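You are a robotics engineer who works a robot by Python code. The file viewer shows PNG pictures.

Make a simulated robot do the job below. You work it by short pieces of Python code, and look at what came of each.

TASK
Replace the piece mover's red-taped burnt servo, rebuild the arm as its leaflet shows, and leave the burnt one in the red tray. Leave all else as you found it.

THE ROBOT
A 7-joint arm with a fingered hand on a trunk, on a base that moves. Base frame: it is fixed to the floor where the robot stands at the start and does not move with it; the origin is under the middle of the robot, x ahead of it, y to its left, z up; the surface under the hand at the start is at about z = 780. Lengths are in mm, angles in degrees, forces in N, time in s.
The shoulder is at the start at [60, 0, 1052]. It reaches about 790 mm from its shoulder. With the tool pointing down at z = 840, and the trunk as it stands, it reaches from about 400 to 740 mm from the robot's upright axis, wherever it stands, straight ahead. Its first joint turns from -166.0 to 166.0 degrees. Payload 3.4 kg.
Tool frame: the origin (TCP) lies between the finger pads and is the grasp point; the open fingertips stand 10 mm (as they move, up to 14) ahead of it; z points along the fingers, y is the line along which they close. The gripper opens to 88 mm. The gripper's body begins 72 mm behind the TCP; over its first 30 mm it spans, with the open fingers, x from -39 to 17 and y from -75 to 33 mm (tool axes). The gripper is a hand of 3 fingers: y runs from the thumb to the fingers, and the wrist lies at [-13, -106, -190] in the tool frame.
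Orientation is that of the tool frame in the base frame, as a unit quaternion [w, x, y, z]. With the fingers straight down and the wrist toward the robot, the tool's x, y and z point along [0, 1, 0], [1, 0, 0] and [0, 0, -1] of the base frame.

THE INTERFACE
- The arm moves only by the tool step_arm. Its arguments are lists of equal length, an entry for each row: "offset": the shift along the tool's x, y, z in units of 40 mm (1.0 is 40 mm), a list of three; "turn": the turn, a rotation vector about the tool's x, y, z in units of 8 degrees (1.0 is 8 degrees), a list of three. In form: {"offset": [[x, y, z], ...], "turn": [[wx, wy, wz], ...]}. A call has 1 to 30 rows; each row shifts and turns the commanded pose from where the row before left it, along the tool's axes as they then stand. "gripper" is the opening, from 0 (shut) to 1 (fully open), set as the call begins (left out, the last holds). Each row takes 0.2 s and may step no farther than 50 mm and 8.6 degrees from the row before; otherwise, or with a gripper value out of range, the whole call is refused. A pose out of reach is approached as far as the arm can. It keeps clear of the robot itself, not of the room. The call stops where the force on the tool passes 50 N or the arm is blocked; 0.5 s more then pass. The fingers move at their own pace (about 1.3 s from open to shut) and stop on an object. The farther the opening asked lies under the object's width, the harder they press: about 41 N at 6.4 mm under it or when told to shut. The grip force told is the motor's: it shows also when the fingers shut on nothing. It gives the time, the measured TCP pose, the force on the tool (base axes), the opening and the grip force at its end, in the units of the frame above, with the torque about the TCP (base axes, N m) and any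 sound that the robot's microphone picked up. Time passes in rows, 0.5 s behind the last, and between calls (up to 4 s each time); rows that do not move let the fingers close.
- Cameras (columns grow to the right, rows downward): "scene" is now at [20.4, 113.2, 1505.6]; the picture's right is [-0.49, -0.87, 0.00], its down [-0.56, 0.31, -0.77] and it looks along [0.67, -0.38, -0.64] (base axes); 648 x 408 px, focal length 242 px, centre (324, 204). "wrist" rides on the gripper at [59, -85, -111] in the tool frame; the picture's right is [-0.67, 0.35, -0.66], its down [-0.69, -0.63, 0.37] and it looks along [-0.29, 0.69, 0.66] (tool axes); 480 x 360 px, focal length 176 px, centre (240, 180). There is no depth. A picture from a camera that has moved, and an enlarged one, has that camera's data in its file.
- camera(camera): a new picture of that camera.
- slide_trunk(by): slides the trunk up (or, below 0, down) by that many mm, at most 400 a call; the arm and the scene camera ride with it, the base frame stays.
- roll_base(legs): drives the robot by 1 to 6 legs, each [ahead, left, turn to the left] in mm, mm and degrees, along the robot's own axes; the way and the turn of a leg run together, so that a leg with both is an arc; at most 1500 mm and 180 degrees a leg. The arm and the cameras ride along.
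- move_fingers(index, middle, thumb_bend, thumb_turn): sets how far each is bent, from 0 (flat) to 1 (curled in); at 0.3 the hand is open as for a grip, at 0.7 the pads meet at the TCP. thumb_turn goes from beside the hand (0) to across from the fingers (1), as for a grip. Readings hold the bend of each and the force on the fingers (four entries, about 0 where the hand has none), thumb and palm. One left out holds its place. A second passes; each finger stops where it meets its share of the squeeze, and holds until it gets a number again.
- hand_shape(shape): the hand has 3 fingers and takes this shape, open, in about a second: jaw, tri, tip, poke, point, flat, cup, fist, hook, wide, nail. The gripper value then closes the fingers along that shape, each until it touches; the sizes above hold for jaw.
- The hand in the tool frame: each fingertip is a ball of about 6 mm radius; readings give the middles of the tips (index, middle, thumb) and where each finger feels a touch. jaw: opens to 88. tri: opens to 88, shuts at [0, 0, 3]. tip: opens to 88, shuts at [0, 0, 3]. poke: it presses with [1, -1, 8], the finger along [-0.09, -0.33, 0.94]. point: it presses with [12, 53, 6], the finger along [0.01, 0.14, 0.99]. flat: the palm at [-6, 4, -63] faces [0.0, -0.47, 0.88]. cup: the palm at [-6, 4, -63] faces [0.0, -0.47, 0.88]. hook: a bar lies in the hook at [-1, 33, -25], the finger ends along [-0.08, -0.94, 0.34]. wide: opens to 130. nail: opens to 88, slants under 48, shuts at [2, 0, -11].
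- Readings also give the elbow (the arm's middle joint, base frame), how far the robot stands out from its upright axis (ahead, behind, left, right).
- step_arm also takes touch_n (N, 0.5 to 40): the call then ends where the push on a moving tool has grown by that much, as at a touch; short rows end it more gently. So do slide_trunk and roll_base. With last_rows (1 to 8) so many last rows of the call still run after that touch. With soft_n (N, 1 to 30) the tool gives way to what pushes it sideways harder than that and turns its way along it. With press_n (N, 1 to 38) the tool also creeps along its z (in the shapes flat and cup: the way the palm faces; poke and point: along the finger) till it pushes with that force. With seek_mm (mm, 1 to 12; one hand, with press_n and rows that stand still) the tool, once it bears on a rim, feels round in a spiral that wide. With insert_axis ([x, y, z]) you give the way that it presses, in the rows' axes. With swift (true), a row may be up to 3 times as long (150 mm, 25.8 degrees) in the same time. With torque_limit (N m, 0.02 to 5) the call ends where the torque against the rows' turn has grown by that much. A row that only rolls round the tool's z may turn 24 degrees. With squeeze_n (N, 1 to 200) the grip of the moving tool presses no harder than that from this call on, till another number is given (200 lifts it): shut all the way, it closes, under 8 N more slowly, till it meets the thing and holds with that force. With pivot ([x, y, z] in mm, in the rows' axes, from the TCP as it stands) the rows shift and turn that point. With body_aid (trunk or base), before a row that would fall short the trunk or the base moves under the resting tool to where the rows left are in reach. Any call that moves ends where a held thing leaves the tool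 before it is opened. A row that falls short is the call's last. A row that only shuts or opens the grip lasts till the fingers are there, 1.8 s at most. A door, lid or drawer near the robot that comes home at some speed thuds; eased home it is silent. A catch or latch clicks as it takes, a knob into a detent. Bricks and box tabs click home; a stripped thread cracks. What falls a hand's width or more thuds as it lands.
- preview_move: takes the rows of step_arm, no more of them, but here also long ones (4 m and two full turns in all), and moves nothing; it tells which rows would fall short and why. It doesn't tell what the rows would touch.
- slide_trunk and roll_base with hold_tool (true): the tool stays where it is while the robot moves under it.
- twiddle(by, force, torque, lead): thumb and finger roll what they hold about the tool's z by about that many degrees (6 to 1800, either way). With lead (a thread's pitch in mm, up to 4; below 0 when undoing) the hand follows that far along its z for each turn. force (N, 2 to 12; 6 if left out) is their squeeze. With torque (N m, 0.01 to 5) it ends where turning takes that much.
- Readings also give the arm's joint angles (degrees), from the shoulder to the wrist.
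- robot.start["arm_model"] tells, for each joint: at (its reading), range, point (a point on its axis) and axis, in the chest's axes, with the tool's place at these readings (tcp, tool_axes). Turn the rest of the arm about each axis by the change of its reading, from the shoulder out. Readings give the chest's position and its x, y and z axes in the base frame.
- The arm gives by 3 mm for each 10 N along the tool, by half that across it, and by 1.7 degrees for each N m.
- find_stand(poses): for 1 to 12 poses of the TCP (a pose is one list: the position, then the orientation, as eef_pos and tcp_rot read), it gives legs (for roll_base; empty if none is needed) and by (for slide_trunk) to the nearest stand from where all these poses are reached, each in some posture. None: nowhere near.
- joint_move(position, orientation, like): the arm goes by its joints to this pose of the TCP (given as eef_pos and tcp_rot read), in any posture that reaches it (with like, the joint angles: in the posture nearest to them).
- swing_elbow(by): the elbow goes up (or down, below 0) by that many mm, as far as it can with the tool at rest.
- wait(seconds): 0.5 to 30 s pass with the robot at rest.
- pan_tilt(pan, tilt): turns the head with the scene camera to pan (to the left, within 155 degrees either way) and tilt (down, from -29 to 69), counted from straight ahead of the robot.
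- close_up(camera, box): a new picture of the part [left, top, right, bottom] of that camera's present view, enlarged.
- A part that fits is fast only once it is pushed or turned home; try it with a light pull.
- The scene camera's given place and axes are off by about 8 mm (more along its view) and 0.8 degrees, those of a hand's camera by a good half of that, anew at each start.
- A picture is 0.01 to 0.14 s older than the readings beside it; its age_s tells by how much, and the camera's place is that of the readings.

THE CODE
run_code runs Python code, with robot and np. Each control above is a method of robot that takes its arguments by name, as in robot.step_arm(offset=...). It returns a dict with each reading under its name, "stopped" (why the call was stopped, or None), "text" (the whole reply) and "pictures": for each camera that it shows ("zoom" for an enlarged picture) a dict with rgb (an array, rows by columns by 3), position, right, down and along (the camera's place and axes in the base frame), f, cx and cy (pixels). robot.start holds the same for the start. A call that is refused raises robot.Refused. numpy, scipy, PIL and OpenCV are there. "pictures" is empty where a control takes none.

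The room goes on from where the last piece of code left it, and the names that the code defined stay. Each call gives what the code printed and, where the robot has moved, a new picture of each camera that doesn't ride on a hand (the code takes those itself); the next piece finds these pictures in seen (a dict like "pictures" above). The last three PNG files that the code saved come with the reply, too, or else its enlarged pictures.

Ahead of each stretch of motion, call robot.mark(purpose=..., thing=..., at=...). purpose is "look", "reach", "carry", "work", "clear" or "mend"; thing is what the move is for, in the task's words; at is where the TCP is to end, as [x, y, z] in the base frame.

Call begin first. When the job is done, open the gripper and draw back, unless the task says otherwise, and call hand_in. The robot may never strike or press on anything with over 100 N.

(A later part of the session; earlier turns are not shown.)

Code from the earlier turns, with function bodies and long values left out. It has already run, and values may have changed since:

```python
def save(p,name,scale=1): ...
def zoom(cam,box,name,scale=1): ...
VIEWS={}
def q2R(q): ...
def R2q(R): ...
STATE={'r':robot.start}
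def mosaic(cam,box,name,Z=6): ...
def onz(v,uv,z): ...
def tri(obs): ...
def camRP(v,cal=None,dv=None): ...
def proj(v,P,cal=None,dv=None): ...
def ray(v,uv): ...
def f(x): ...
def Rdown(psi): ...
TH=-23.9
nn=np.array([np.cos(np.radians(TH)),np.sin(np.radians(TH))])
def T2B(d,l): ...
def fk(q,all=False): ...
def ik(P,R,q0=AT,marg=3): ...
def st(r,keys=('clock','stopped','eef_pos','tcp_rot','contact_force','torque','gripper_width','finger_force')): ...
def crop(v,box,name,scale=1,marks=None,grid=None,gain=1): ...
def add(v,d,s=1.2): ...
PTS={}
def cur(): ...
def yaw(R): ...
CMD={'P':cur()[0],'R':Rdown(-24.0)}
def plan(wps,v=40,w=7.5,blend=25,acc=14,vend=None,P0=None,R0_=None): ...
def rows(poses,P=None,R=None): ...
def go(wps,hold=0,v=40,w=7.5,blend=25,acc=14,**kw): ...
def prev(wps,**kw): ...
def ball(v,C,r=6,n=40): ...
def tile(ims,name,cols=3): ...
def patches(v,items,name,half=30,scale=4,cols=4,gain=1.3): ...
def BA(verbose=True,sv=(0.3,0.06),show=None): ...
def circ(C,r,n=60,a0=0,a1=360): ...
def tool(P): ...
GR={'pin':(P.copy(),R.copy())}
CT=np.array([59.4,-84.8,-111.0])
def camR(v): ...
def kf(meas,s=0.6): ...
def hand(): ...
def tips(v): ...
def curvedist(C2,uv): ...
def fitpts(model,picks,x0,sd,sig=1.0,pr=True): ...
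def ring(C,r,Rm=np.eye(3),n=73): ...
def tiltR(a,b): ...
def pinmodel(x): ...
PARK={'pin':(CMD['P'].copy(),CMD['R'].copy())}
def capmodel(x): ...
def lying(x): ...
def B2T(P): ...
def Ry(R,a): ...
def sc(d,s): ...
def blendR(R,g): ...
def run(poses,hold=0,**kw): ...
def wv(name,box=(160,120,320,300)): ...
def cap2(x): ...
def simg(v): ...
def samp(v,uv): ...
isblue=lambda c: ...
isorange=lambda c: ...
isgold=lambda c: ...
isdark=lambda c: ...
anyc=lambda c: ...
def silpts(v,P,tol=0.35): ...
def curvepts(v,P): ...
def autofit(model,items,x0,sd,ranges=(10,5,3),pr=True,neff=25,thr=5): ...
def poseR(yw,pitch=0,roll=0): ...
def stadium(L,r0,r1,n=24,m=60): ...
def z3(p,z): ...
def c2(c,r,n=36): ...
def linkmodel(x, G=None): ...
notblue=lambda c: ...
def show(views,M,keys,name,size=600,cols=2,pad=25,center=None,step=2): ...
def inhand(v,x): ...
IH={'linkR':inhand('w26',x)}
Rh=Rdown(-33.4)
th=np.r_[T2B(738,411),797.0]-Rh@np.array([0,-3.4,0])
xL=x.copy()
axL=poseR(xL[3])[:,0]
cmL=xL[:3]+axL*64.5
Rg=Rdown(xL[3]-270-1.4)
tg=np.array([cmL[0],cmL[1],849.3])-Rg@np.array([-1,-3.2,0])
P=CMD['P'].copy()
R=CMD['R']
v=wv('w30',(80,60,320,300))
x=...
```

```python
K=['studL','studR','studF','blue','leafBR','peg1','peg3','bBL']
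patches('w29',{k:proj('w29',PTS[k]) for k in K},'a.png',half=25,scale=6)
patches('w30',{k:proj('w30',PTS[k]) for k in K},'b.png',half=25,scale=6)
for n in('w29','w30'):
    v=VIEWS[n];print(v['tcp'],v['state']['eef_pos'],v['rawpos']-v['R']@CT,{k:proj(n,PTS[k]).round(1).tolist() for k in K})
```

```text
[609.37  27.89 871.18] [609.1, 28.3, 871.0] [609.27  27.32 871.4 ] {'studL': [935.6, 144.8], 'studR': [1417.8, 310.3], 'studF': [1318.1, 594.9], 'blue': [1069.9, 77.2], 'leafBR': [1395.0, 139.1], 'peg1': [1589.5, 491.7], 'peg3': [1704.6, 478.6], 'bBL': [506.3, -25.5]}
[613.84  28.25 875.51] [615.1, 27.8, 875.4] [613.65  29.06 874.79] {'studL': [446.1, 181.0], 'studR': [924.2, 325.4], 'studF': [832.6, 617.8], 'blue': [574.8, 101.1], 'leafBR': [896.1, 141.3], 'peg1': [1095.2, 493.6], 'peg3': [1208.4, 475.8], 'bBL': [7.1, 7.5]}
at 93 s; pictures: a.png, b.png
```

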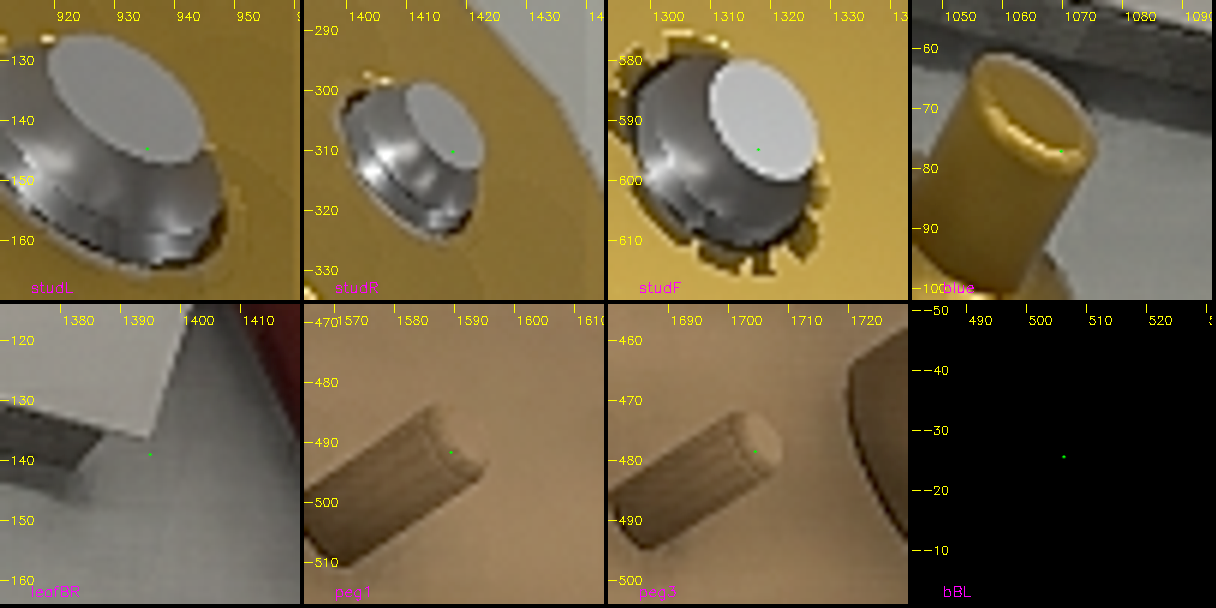

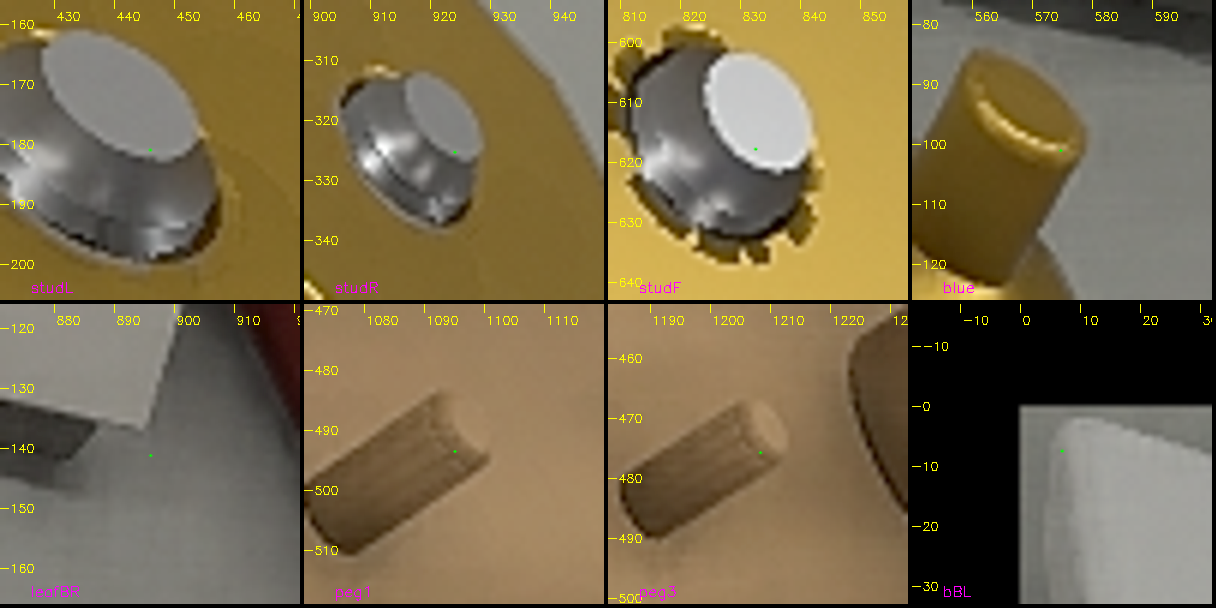

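```python
add('w29',dict(studL=(932,136.5),studR=(1416.5,306),studF=(1319,589.8),blue=(1066,69),leafBR=(1395,136.5),peg1=(1591,489),peg3=(1705.5,477)),1.0)
add('w30',dict(studL=(441.3,171.8),studR=(922.3,319.5),studF=(833,611.5),blue=(569.8,92.5),leafBR=(895,137),peg1=(1097.3,489),peg3=(1209.5,472),bBL=(8.5,1)),1.0)
BA(sv=(0.4,0.05),show=['studL','studR','studF','shaftL','shaftR','knob','pin','bBL','bBR','bFL','bFR','elbowL','elbowR','spare'])
P=CMD['P'].copy();R=CMD['R']
Rh=Rdown(-2+TH-2.3);th=np.r_[T2B(690,414),799.0]-Rh@np.array([-1,-2.5,0])
go([(th+[-15,-15,76],Rh),(th+[0,0,12],Rh)],blend=30)
v=wv('w31',(0,60,320,300));crop(v,[0,0,1920,1440],'a.png',0.55,gain=1.3)
```

```text
rms 0.51 scene [ 3.   -3.53 -2.08 -0.51 -0.29  0.97] [1.17 1.27 1.01 0.07 0.08 0.06] 
 wrist [ 3.41 -0.04 15.1  -0.11  0.38 -0.32] [0.56 0.35 0.58 0.06 0.05 0.05] old [ 0.26  0.64 -0.02]
s0 [ 0.37  0.61 -0.01  0.01 -0.01 -0.05]; s1 [ 0.05 -0.05  0.01  0.    0.01  0.01]; s11 [-0.03  0.03 -0.05  0.01  0.01 -0.  ]; s13 [ 0.    0.04 -0.07  0.01  0.01  0.01]; s2 [-0.1   0.05  0.04 -0.    0.   -0.  ]; s24 [ 0.03 -0.08  0.07 -0.02 -0.01 -0.01]; s5 [ 0.01 -0.02  0.01  0.   -0.    0.02]; s6 [-0.    0.01 -0.01  0.   -0.   -0.01]; s6b [-0.01  0.04  0.02 -0.01  0.    0.01]; w0 [ 0.24  0.57  0.28 -0.02 -0.05  0.01]; w1 [-0.43 -0.11  0.43  0.01 -0.    0.  ]; w11 [-0.19 -0.08  0.19 -0.04  0.    0.  ]; w12 [ 0.62 -0.49  0.01 -0.01 -0.02 -0.02]; w13b [ 0.13 -0.18 -0.06 -0.   -0.    0.01]; w19 [-0.17 -0.2  -0.15 -0.01  0.01 -0.02]; w2 [ 0.24  0.36 -0.16  0.05  0.02  0.02]; w24 [ 0.46 -0.25  0.32 -0.03 -0.04 -0.03]; w29 [-0.12  0.06 -0.37  0.    0.02  0.02]; w3 [ 0.15  0.05 -0.11 -0.    0.01  0.01]; w30 [-0.26  0.1  -0.3   0.04 -0.01 -0.03]; w4 [-0.16  0.08 -0.01  0.02  0.   -0.02]; w5 [ 0.16  0.11  0.22 -0.01 -0.02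  0.  ]; w6 [-0.21  0.47  0.16  0.02  0.01 -0.02]; w8 [-0.31  0.21 -0.49  0.01  0.02  0.04]; 
bBL [817.05 -44.63 787.99] [0.7 0.6 1.1] {'s1': 0.7, 's0': 0.5, 's5': 0.3, 's6b': 0.5, 'w30': 0.3} 
bBR [ 698.33 -204.85  787.84] [0.7 0.6 1.1] {'w1': 2.2, 's0': 0.1, 'w2': 0.3, 's6b': 1.1, 'w12': 0.2} 
bFL [594.34 121.55 786.69] [0.5 0.3 1. ] {'s1': 0.1, 's0': 0.5, 'w0': 0.3, 'w2': 1.0, 's2': 0.3, 'w3': 0.4, 'w4': 1.0, 's6b': 0.2, 's11': 0.1, 'w24': 0.4, 's24': 0.3} 
bFR [474.89 -38.29 787.81] [0.2 0.3 0.9] {'s1': 0.4, 's0': 0.5, 'w0': 1.5, 'w2': 0.6, 's2': 0.6, 's6b': 0.6, 's11': 0.7, 'w11': 0.6, 'w24': 0.7, 's24': 0.2} 
elbowL [675.33  35.14 857.01] [1.3 0.4 1.4] {'w24': 0.9, 's24': 0.5} 
elbowR [581.4  -97.56 863.62] [0.4 0.2 1. ] {'w12': 0.5, 's11': 1.4, 'w11': 2.4} 
knob [690.45 -75.49 845.85] [1.4 0.6 1.7] {'w1': 3.3, 's1': 0.5, 's0': 0.8, 's6b': 0.4, 'w8': 1.7} 
pin [552.38  28.39 881.7 ] [0.4 0.2 0.9] {'w1': 0.4, 's1': 0.3, 's0': 0.5, 'w0': 1.4, 'w2': 0.6, 's2': 0.2, 'w3': 0.4} 
shaftL [686.56 -34.37 844.68] [0.6 0.3 1. ] {'w1': 2.4, 's1': 0.3, 's0': 1.0, 'w0': 1.6, 's6b': 0.2, 'w8': 2.0, 'w11': 0.7} 
shaftR [651.18 -82.75 843.82] [0.3 0.3 0.8] {'w1': 1.0, 's1': 0.2, 's0': 1.0, 'w3': 1.0, 'w4': 1.1, 'w5': 1.6, 's6b': 0.4, 'w8': 1.8, 'w12': 0.0, 'w11': 1.4} 
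spare [ 607.12 -374.29  835.99] [0.8 1.  1.3] {'s1': 0.2, 's0': 0.4, 'w0': 1.8, 's2': 0.7, 'w6': 0.2} 
studF [641.54 -38.26 841.96] [0.3 0.3 0.8] {'w1': 1.2, 's1': 0.3, 's0': 0.4, 's6b': 0.2, 'w8': 0.8, 'w11': 1.3, 'w24': 0.1, 'w29': 0.1, 'w30': 0.1} 
studL [736.92 -40.69 841.99] [0.3 0.3 0.8] {'w1': 0.4, 's1': 0.6, 's0': 0.3, 'w0': 0.9, 's2': 1.0, 's5': 0.4, 's6b': 0.4, 'w8': 0.8, 'w12': 0.3, 's11': 0.6, 'w11': 0.8, 'w29': 0.3, 'w30': 0.2} 
studR [ 671.19 -128.97  842.01] [0.3 0.3 0.8] {'w1': 0.3, 's1': 0.2, 's0': 0.3, 'w0': 0.7, 'w2': 0.6, 'w5': 0.4, 's6b': 0.4, 'w12': 0.1, 's11': 0.0, 'w29': 0.3, 'w30': 0.1} 
t 96.0 stop: None | P [802.4 101.  810.5] est [802.12 100.43 810.62] yaw -27.99 tilt [-0.2  -0.12] err [ 1.16  2.35 -0.5 ] F [-0.6 -0.4 -0.9] T [0.01, 0.0, -0.03] w 13.6 ff 10.1
  >> ['touch: [[5.2, 7.5, 3.9], [-9.2, 8.6, 1.8], [0.5, -12.0, 2.3]]']
at 96 s; pictures: scene, a.png
```

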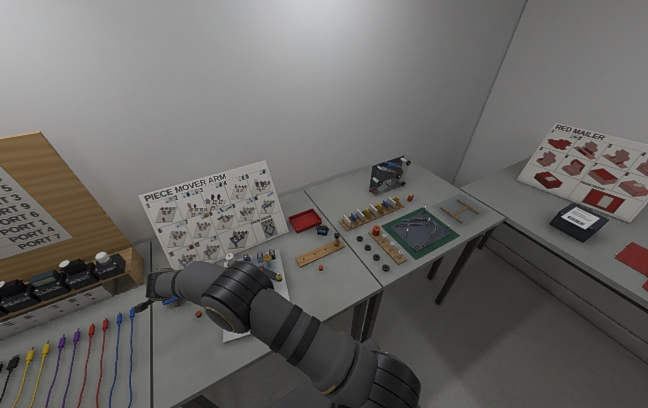

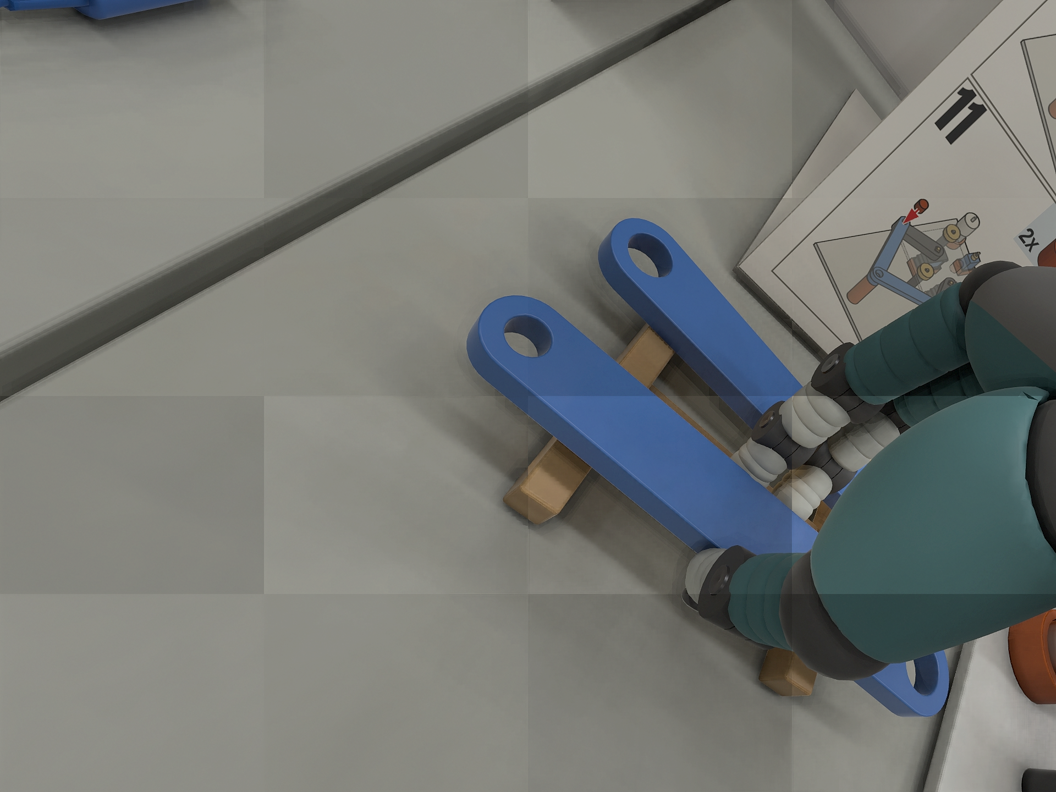

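```python
go([(np.r_[T2B(691.5,415),797.0],None)],v=5,acc=4,touch_n=2.5)
PARK['linkL']=(CMD['P'].copy(),CMD['R'].copy())
robot.mark(purpose='clear',thing='lower blue link',at=list(CMD['P']+[0,0,60]))
run([],hold=1,gripper=0.34);hand()
v=wv('w32',(80,60,320,300))
def crankmodel(x):
    # origin: shaft axis, top face; x: pos3,yaw,pitch,roll,[L,r0,r1,thick]
    G=x[6:] if len(x)>6 else CG
    Rm=poseR(*x[3:6]);o=stadium(G[0],G[1],G[2],m=40);f=lambda p:x[:3]+p@Rm.T
    s=HS;t=np.linspace(-s+.4,s-.4,7);sq=np.vstack([np.c_[t,t*0-s],np.c_[t*0+s,t],np.c_[-t,t*0+s],np.c_[t*0-s,-t]])
    return dict(body=f(np.vstack([z3(o,0),z3(o,-G[3])])),top=f(z3(o,0)),sq=f(z3(sq,0)),S=x[:3],E=f(np.array([G[0],0,0])))
HS=4.0
notdark=lambda c:~isdark(c)
xcl=autofit(crankmodel,[(v,'body','sil',anyc,None) for v in('w29','w30','w8','w24','s24')],[686.5,-34.4,842,99,0,0,70.5,10,9,10],[.5,.5,1,1,.3,.1,1,1,1,2],ranges=(10,6,4,3))
xcr=autofit(crankmodel,[(v,'body','sil',anyc,None) for v in('w29','w30','w12','w11','s19','s11')],[651.2,-82.7,842,192,0,0,70.5,10,9,10],[.5,.5,1,1,.3,.1,1,1,1,2],ranges=(10,6,4,3))
show(['w30','w8'],crankmodel(xcl),[('body','sil'),('top','c'),('sq','c')],'a.png')
show(['w12','w11'],crankmodel(xcr),[('body','sil'),('top','c'),('sq','c')],'b.png')
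```

```text
t 97.7 stop: stopped in row 4: the force on the tool changed by as much as was asked; the commanded pose now lies on the row's line, as far along as the tool got | P [800.8  97.2 798.8] est [800.51  99.41 798.63] yaw -27.99 tilt [-0.16  0.04] err [ 0.46 -2.06  1.8 ] F [0.1 0.7 1. ] T [-0.02, -0.01, 0.0] w 13.6 ff 9.6
  >> ['touch: [[5.1, 7.6, 4.2], [-9.1, 7.9, 3.7], [1.0, -12.7, 2.9]]']
t 99.0 stop: None | P [799.9  97.5 797.4] est [800.36  98.92 798.31] yaw -27.99 tilt [-0.2  -0.12] err [-0.61 -1.91 -1.23] F [0.36 0.06 0.36] T [0.02, 0.03, -0.03] w 30.0 ff 0.1
{'shape': 'jaw', 'bend': [0.56, 0.57, 0.57, 1.0], 'finger forces': [0.1, 0.1, 0.0, 0.0, 0.1, 0.0], 'fingertips': [[3.9, 21.7, 3.3], [-9.4, 21.6, 3.4], [0.3, -21.4, 2.9]], 'joint angles': [-33.2, 61.3, 1.7, 65.4, -48.0, 31.8, 74.7], "joints allow a turn about the tool's z of": [30.0, -90.0], 'trunk travel left (down, up)': [-525.0, 65.0]}
auto [686.81 -34.19 841.4   99.14   0.49  -0.01  70.37  11.     9.04  11.67] sd [0.06 0.12 0.09 0.09 0.13 0.1  0.15 0.05 0.09 0.13] [('w29', 'body', 116, 0.3), ('w30', 'body', 81, 0.9), ('w8', 'body', 99, 0.2), ('w24', 'body', 81, 0.4), ('s24', 'body', 114, 0.4)]
auto [650.59 -82.96 841.34 191.48   0.67  -0.01  70.09  11.01   9.04  11.72] sd [0.09 0.05 0.09 0.07 0.11 0.1  0.16 0.05 0.06 0.11] [('w29', 'body', 91, 0.3), ('w30', 'body', 97, 0.2), ('w12', 'body', 109, 0.4), ('w11', 'body', 103, 1.3), ('s19', 'body', 117, 0.4), ('s11', 'body', 113, 0.2)]
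at 99 s; pictures: scene, a.png, b.png
```

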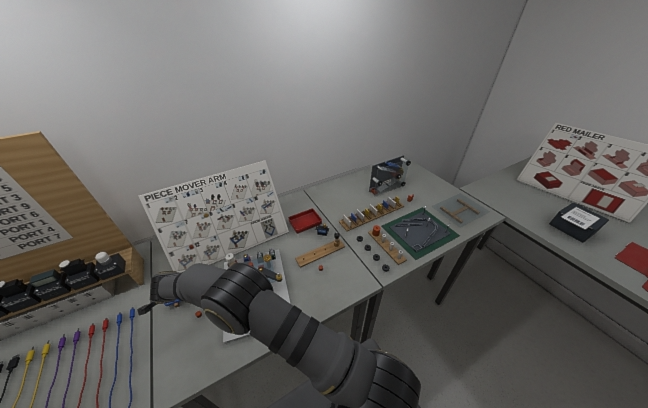

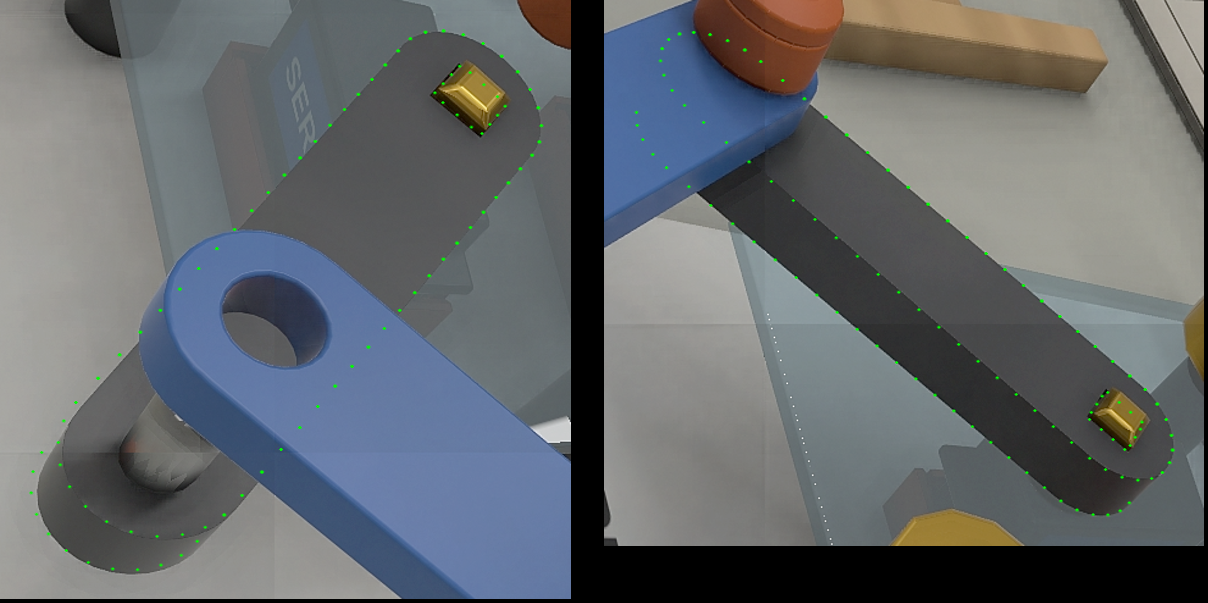

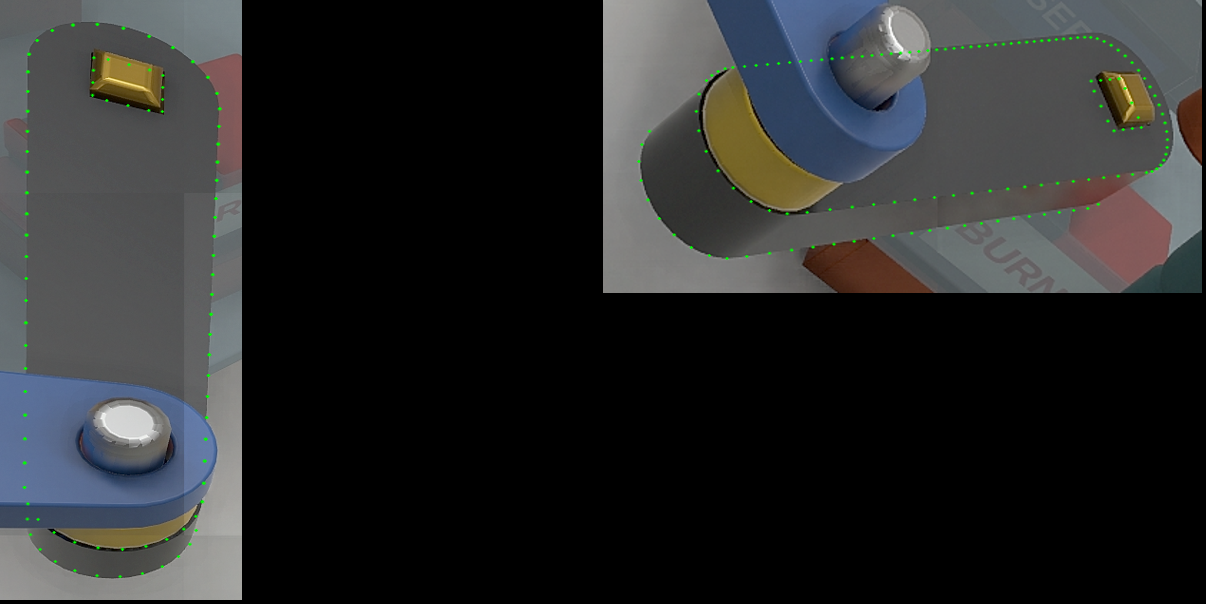

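```python
CG=np.array([70.2,11,9.04,11.7]);xcl=xcl[:6];xcr=xcr[:6]
P=CMD['P'].copy();R=CMD['R']
ax=poseR(xcl[3])[:,0];g=xcl[:3]+ax*15
Rg=Rdown(xcl[3]-90-0.8);tg=np.array([g[0],g[1],840.2])-Rg@np.array([-1,-3,0])
robot.mark(purpose='reach',thing='left crank',at=list(tg))
go([(P+[-4,0,78],R),(tg+[20,25,42],Rg),(tg+[0,0,22],Rg)],blend=25,acc=10,gripper=0.42,hold=1) if False else None
go([(P+[-4,0,78],R),(tg+[20,25,42],Rg),(tg+[0,0,22],Rg)],blend=25,acc=10);hand()
v=wv('w33',(80,60,320,300))
x=autofit(crankmodel,[('w33','body','sil',anyc,None)],xcl,[1,1,.2,1,.2,.2],ranges=(14,8,4,3))
crop(v,[0,0,1440,1440],'a.png',0.8,marks=[proj(v,crankmodel(x)['top'][::3])],gain=1.3)
```

```text
t 101.8 stop: None | P [687.3 -17.3 863.1] est [687.28 -17.52 862.79] yaw 8.19 tilt [0.24 0.1 ] err [0.05 0.66 0.9 ] F [-0.1  0.6  0.7] T [0.02, 0.0, -0.01] w 29.7 ff 0.0
{'shape': 'jaw', 'bend': [0.56, 0.57, 0.57, 1.0], 'finger forces': [0.1, 0.0, 0.0, 0.0, 0.0, 0.1], 'fingertips': [[3.9, 21.7, 3.3], [-9.4, 21.6, 3.4], [0.3, -21.4, 2.9]], 'joint angles': [22.8, 38.0, 40.1, 106.5, -38.6, 10.3, 7.6], "joints allow a turn about the tool's z of": [150.0, -110.0], 'trunk travel left (down, up)': [-525.0, 65.0]}
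auto [686.99 -34.24 841.49  99.96   0.5   -0.01] sd [0.12 0.08 0.17 0.13 0.18 0.2 ] [('w33', 'body', 102, 0.2)]
at 102 s; pictures: scene, a.png
```

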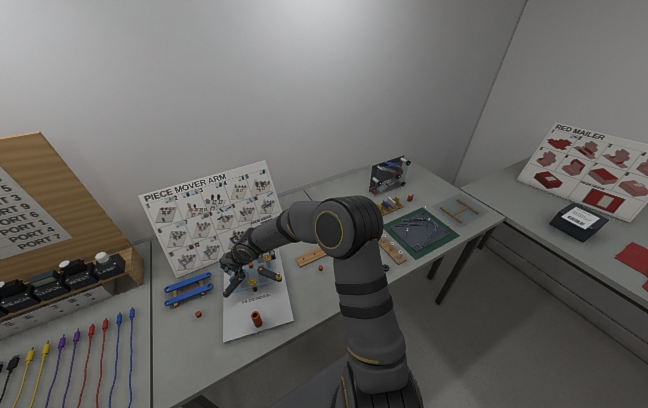

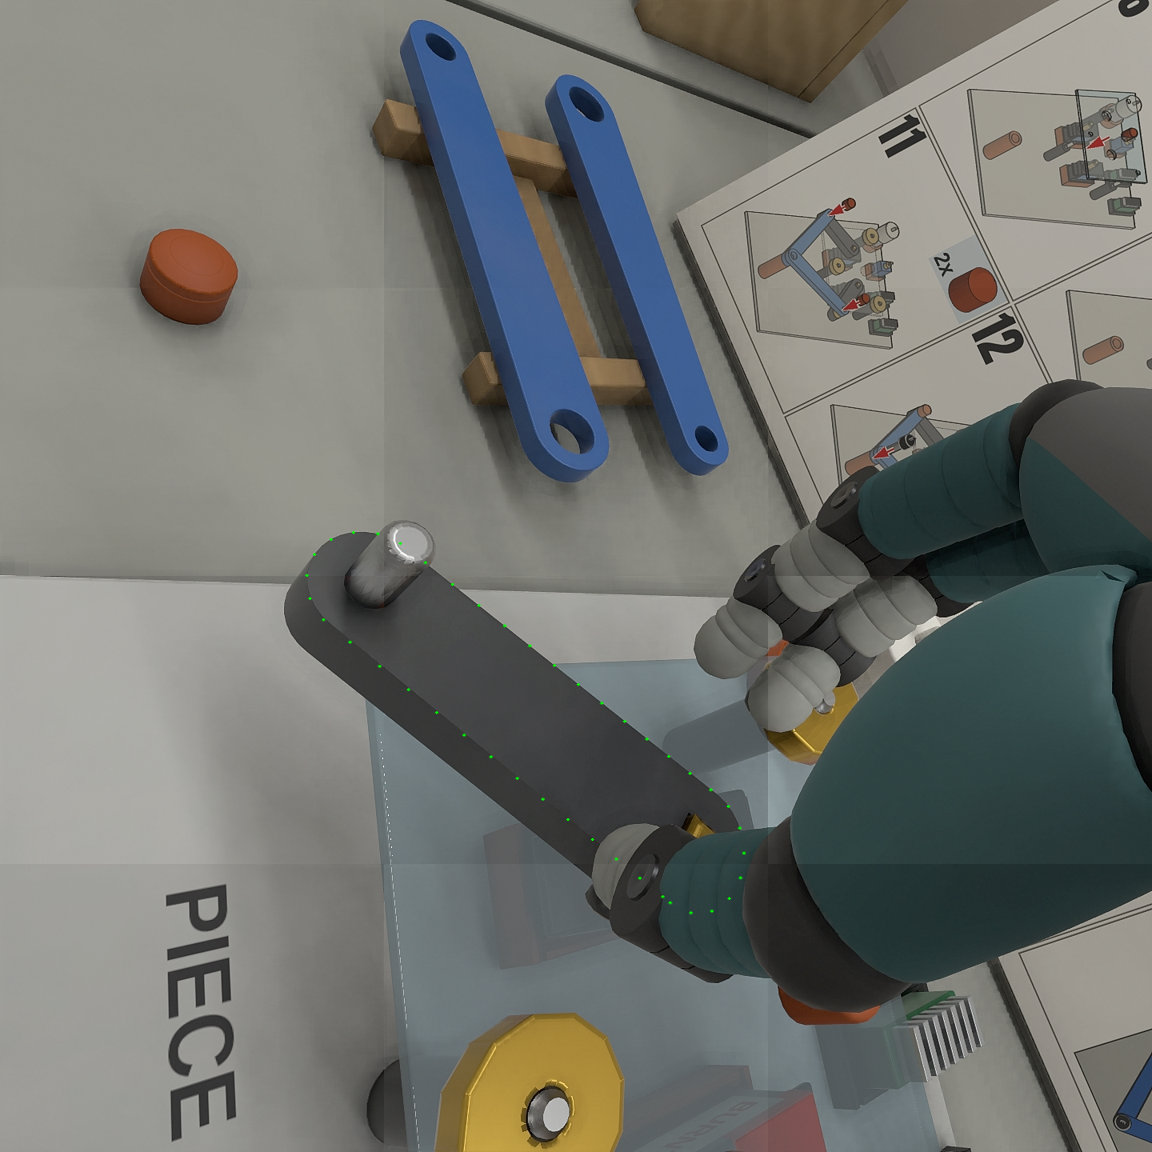

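```python
xcl=x.copy();ax=poseR(xcl[3])[:,0];g=xcl[:3]+ax*15
Rg=Rdown(xcl[3]-90-1);tg=np.array([g[0],g[1],840.0])-Rg@np.array([-1,-2.5,0])
go([(tg+[0,0,10],Rg),(tg,Rg)],v=6,acc=5,blend=4,gripper=0.41,touch_n=2.5)
run([],hold=3,gripper=0,squeeze_n=14);hand()
GR['crankL']=(CMD['P'].copy(),CMD['R'].copy())
P=CMD['P'].copy();R=CMD['R']
v=wv('w34',(80,60,320,300))
pk=np.r_[T2B(560,410),790]
robot.mark(purpose='carry',thing='left crank, to the table',at=list(pk))
if STATE['r']['gripper_width']>10:
    go([(P+[0,0,24],R)],v=3.5,acc=2,touch_n=14);hand()
v=wv('w35',(80,60,320,300))
crop(v,[200,500,1200,1300],'a.png',1.1,gain=1.3)
```

```text
t 103.5 stop: None | P [685.3 -18.5 840.4] est [686.29 -18.21 840.12] yaw 8.60 tilt [-0.15 -0.17] err [-1.41 -0.41  0.4 ] F [-1.   0.   1.1] T [0.02, 0.01, 0.03] w 34.4 ff 0.0
t 104.7 stop: None | P [687.3 -19.1 841.7] est [686.52 -18.42 840.49] yaw 8.60 tilt [-0.15 -0.17] err [ 1.01 -0.89  1.58] F [ 0.06 -0.07  1.87] T [-0.08, 0.17, -0.03] w 2.3 ff 5.2
  >> ['touch: [[5.6, 9.0, 3.0], [-9.2, 8.0, 4.0], [0.5, -11.5, 4.9]]']
{'shape': 'jaw', 'bend': [0.64, 0.65, 0.68, 1.0], 'finger forces': [1.3, 0.7, 0.1, 0.1, 1.8, 0.0], 'fingertips': [[4.4, 10.6, 4.7], [-9.0, 9.9, 3.9], [0.1, -12.2, 3.9]], 'joint angles': [19.1, 40.1, 35.7, 106.0, -39.9, 7.7, 8.5], "joints allow a turn about the tool's z of": [150.0, -110.0], 'trunk travel left (down, up)': [-525.0, 65.0]}
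at 105 s; pictures: scene, a.png
```

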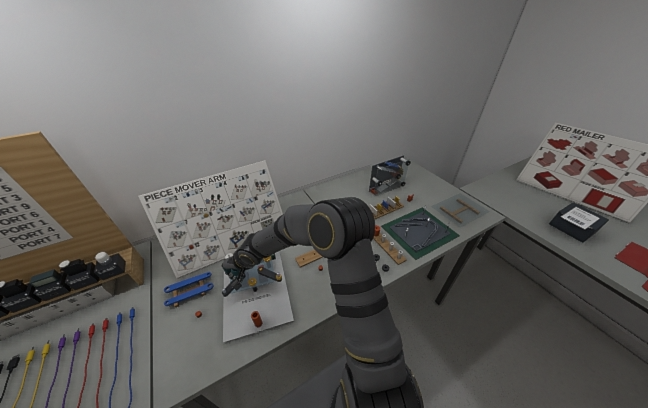

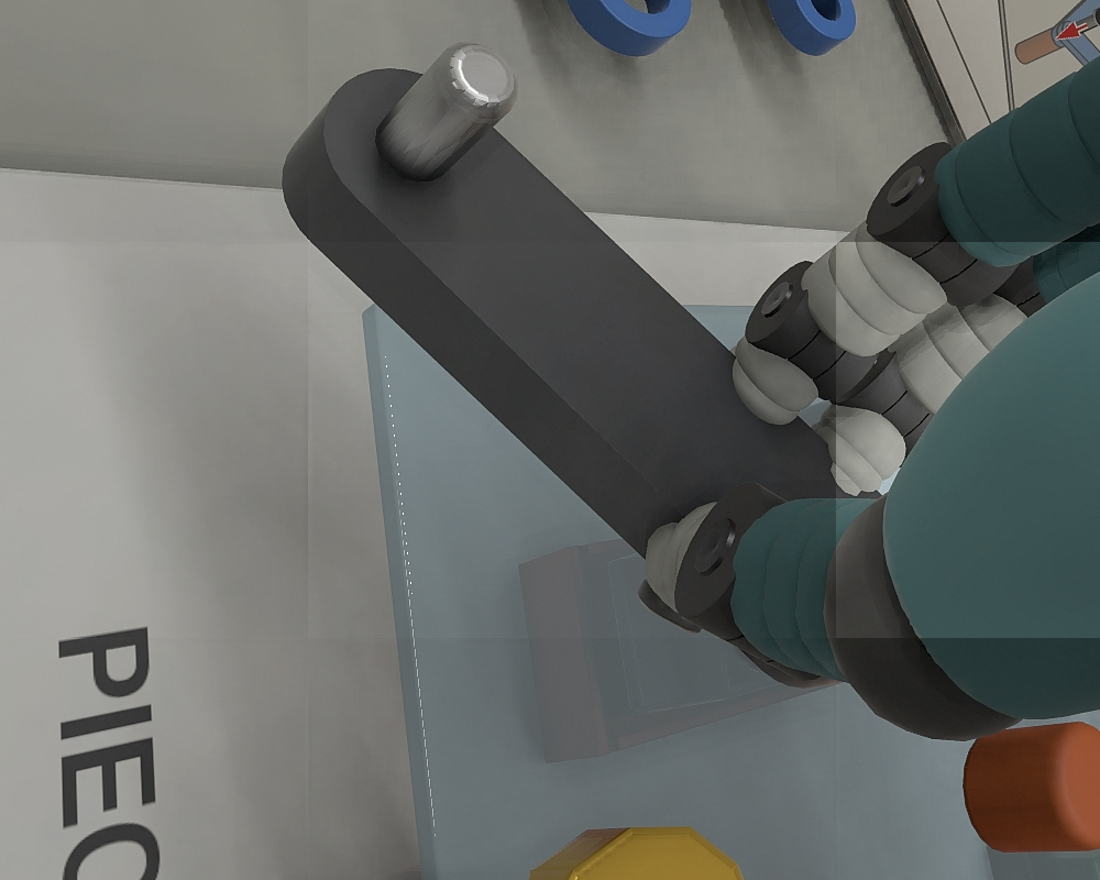

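```python
run([],hold=2);hand()
P=CMD['P'].copy();R=CMD['R']
if STATE['r']['gripper_width']>10:
    go([(P+[0,0,24],R)],v=3.5,acc=2,touch_n=14);hand()
v=wv('w35',(80,60,320,300))
crop(v,[200,500,1200,1300],'a.png',1.1,gain=1.3)
```

```text
t 105.8 stop: None | P [686.8 -19.1 841.3] est [686.56 -18.33 840.68] yaw 8.60 tilt [-0.15 -0.17] err [ 0.24 -0.77  0.62] F [-0.15  1.12  3.41] T [-0.05, 0.13, -0.02] w 2.5 ff 14.1
  >> ['touch: [[5.2, 8.2, 3.8], [-8.9, 7.9, 4.3], [-0.3, -9.8, 3.3]]']
{'shape': 'jaw', 'bend': [0.67, 0.67, 0.7, 1.0], 'finger forces': [8.5, 5.8, 0.1, 0.0, 14.1, 0.0], 'fingertips': [[5.8, 8.1, 4.4], [-9.0, 8.9, 4.2], [0.2, -10.2, 2.1]], 'joint angles': [19.2, 40.1, 35.7, 106.1, -39.9, 7.7, 8.5], "joints allow a turn about the tool's z of": [150.0, -110.0], 'trunk travel left (down, up)': [-525.0, 65.0]}
at 107 s; pictures: scene, a.png
```

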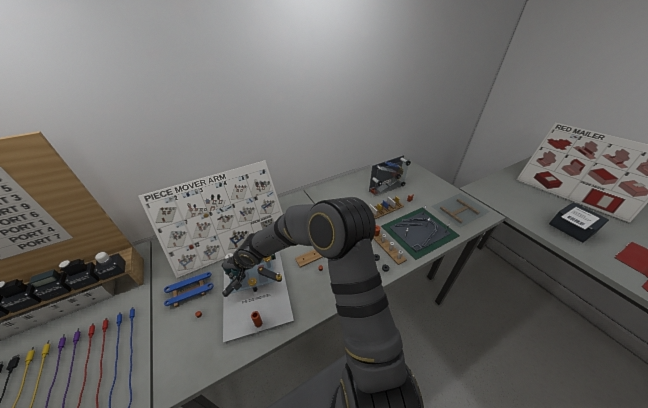

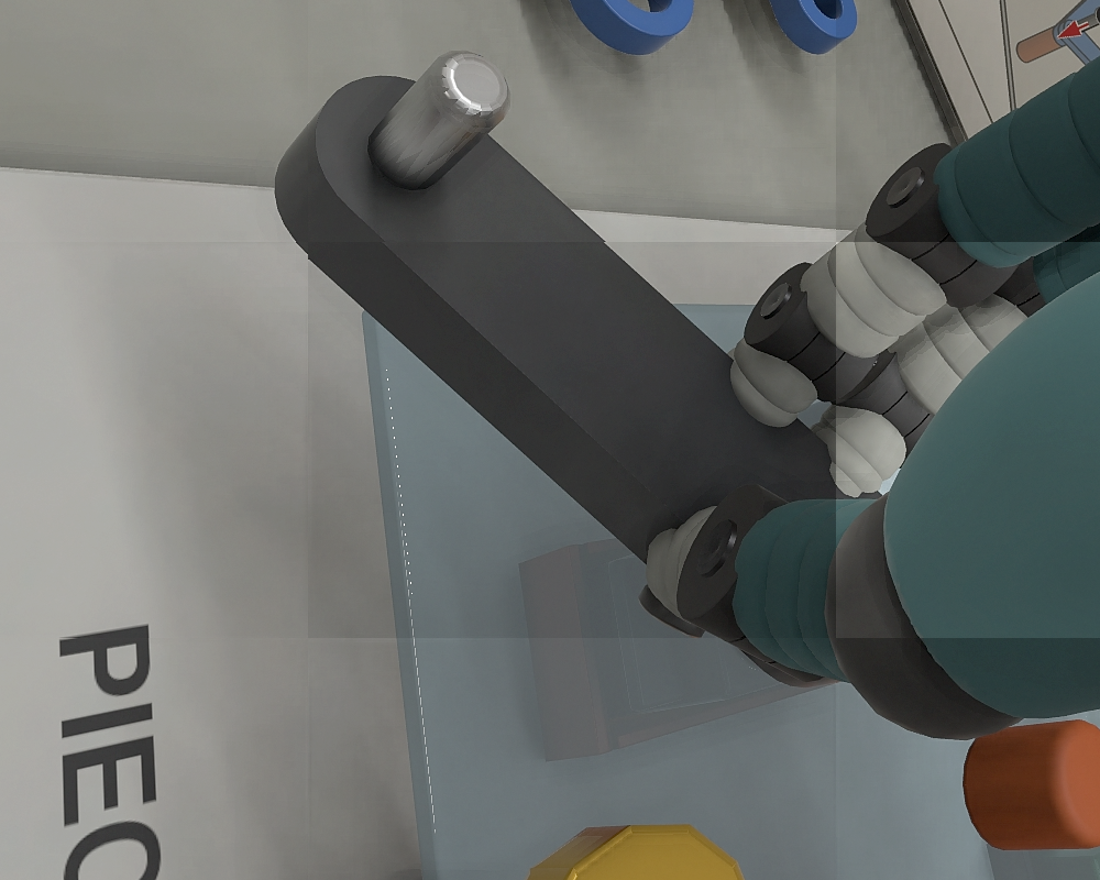

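```python
P=CMD['P'].copy();R=CMD['R']
go([(P+[0,0,24],R)],v=3.5,acc=2,touch_n=14,squeeze_n=11);hand()
v=wv('w35',(80,60,320,300))
crop(v,[200,500,1200,1300],'a.png',1.1,gain=1.3)
v=mosaic('scene',[180,230,288,298],'s35');crop(v,[150,50,500,350],'b.png',3,gain=1.3)
```

```text
t 109.5 stop: None | P [687.6 -18.5 863.8] est [686.75 -18.37 864.51] yaw 8.60 tilt [-0.15 -0.17] err [ 1.04 -0.17 -0.88] F [0. 0. 0.] T [-0.01, 0.02, -0.05] w 2.3 ff 11.2
  >> ['touch: [[5.6, 8.0, 3.4], [-7.8, 8.2, 5.2], [-0.7, -9.9, 3.0]]']
{'shape': 'jaw', 'bend': [0.67, 0.67, 0.7, 1.0], 'finger forces': [8.0, 5.3, 0.0, 0.0, 12.8, 0.0], 'fingertips': [[5.8, 8.1, 4.4], [-9.0, 8.9, 4.2], [-0.4, -9.7, 2.3]], 'joint angles': [23.2, 38.1, 40.7, 106.2, -38.3, 11.3, 6.6], "joints allow a turn about the tool's z of": [150.0, -110.0], 'trunk travel left (down, up)': [-525.0, 65.0]}
at 110 s; pictures: scene, a.png, b.png
```

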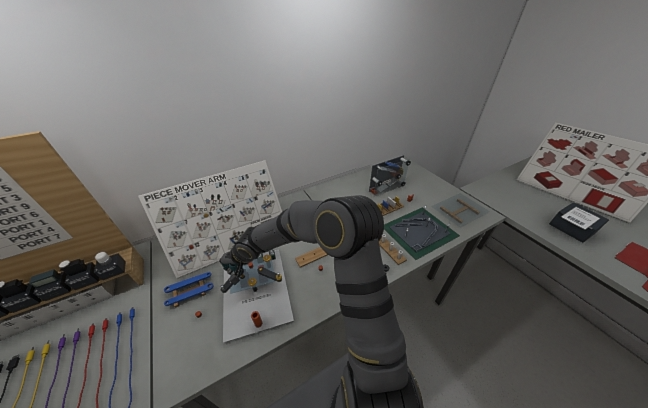

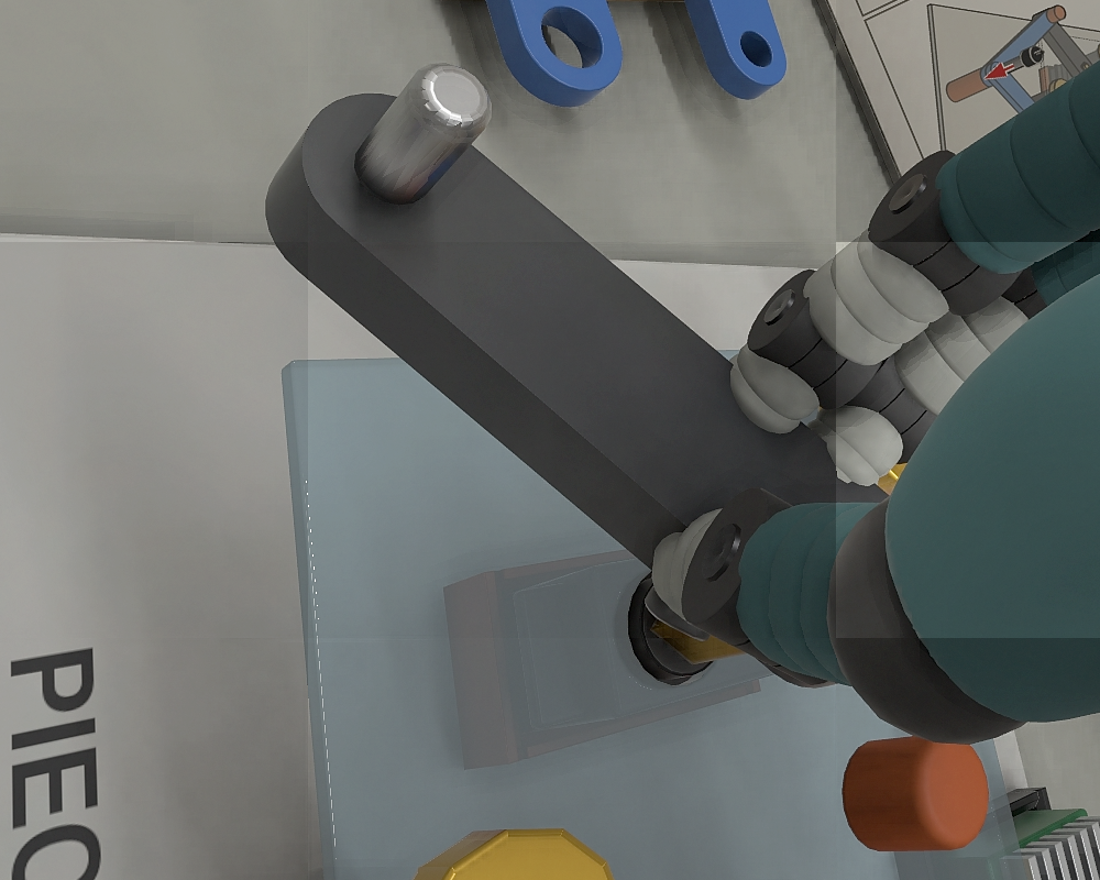

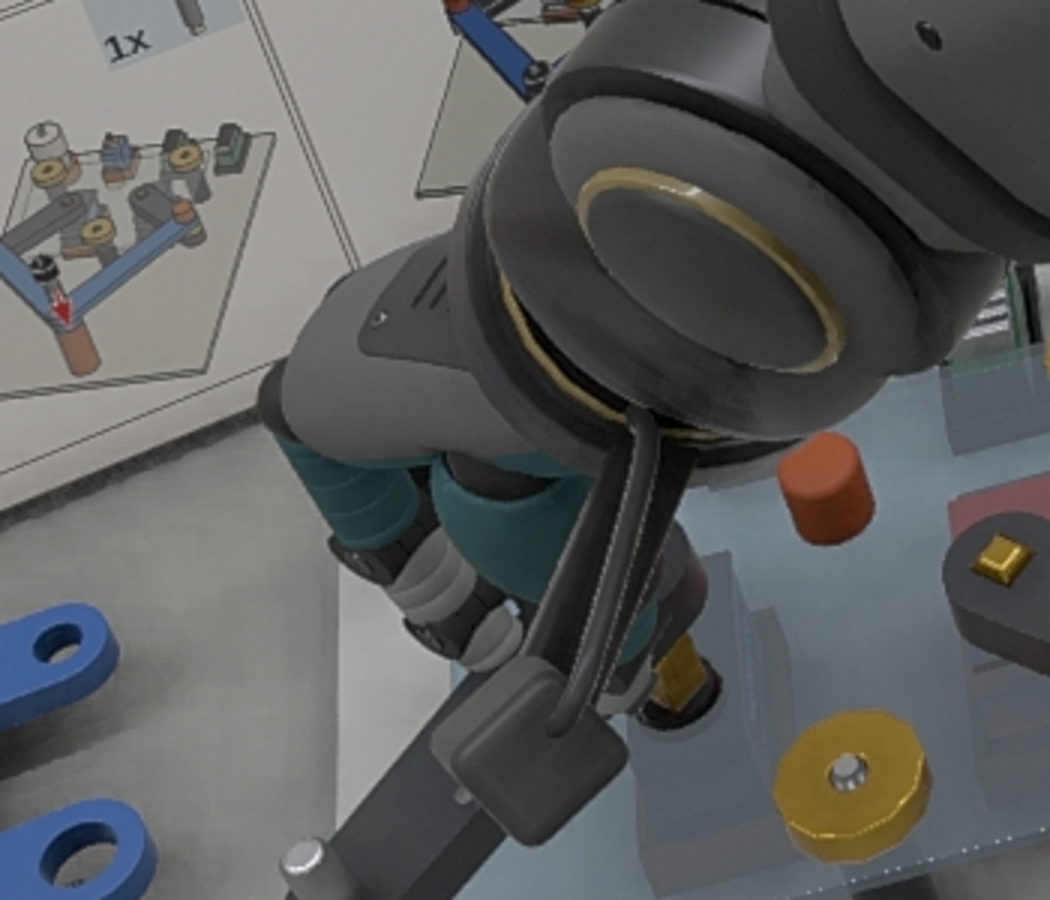

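```python
x=autofit(crankmodel,[('w35','body','sil',isdark,notdark)],np.r_[xcl[:3]+[0.5,0,24],xcl[3]+4,0,0],[1,1,1,3,2,2],ranges=(30,20,10,4,3))
IH['crankL']=inhand('w35',x);print(IH['crankL'])
crop('w35',[200,500,1200,1300],'b.png',0.8,marks=[proj('w35',crankmodel(x)['body'][::3])],gain=1.3)
P=CMD['P'].copy();R=CMD['R']
Rk=Rdown(5);pk=np.r_[T2B(556,402),790]
go([(P+[0,25,8],R),(pk+[2,-10,72],Rk),(pk+[0,0,10],Rk)],blend=25,acc=10,squeeze_n=8)
go([(pk+[0,0,-1.5],Rk)],v=4,acc=3,touch_n=2);hand()
v=wv('w36',(80,60,320,300))
crop(v,[200,500,1200,1300],'a.png',0.9,gain=1.3)
```

```text
auto [688.41 -35.52 865.95  99.14   2.86  -0.84] sd [0.28 0.11 0.31 0.26 0.47 1.44] [('w35', 'body', 74, 0.1)]
(array([-17.09,  -0.94,  -1.49]), array([[ 1.  , -0.01,  0.05],
       [-0.01, -1.  , -0.02],
       [ 0.05,  0.02, -1.  ]]))
t 112.0 stop: None | P [668.9 143.6 798.6] est [669.81 143.07 799.16] yaw 5.11 tilt [-0.08  0.08] err [-2.29  1.33 -1.4 ] F [-0.3  0.5 -0.3] T [-0.03, 0.04, -0.04] w 2.0 ff 8.7
  >> ['touch: [[5.4, 8.4, 3.8], [-10.0, 8.4, 3.8], [-1.5, -9.4, 2.2]]']
t 113.6 stop: stopped in row 4: the force on the tool changed by as much as was asked; the commanded pose now lies on the row's line, as far along as the tool got | P [671.6 142.7 791.1] est [670.87 142.46 791.02] yaw 5.11 tilt [-0.17  0.15] err [0.41 0.43 2.6 ] F [0.  0.4 0.6] T [0.06, 0.02, 0.0] w 0.2 ff 7.6
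  >> ['touch: [[5.3, 8.1, 4.0], [-11.0, 8.5, 7.0], [-0.5, -10.2, 3.8]]']
{'shape': 'jaw', 'bend': [0.68, 0.67, 0.7, 1.0], 'finger forces': [6.2, 6.7, 0.0, 0.0, 10.2, 0.0], 'fingertips': [[5.2, 7.8, 4.2], [-9.0, 8.9, 4.2], [-0.3, -11.5, 3.6]], 'joint angles': [-51.2, 41.1, -17.9, 109.8, -36.7, -7.6, 50.3], "joints allow a turn about the tool's z of": [130.0, -20.0], 'trunk travel left (down, up)': [-525.0, 65.0]}
at 114 s; pictures: scene, b.png, a.png
```

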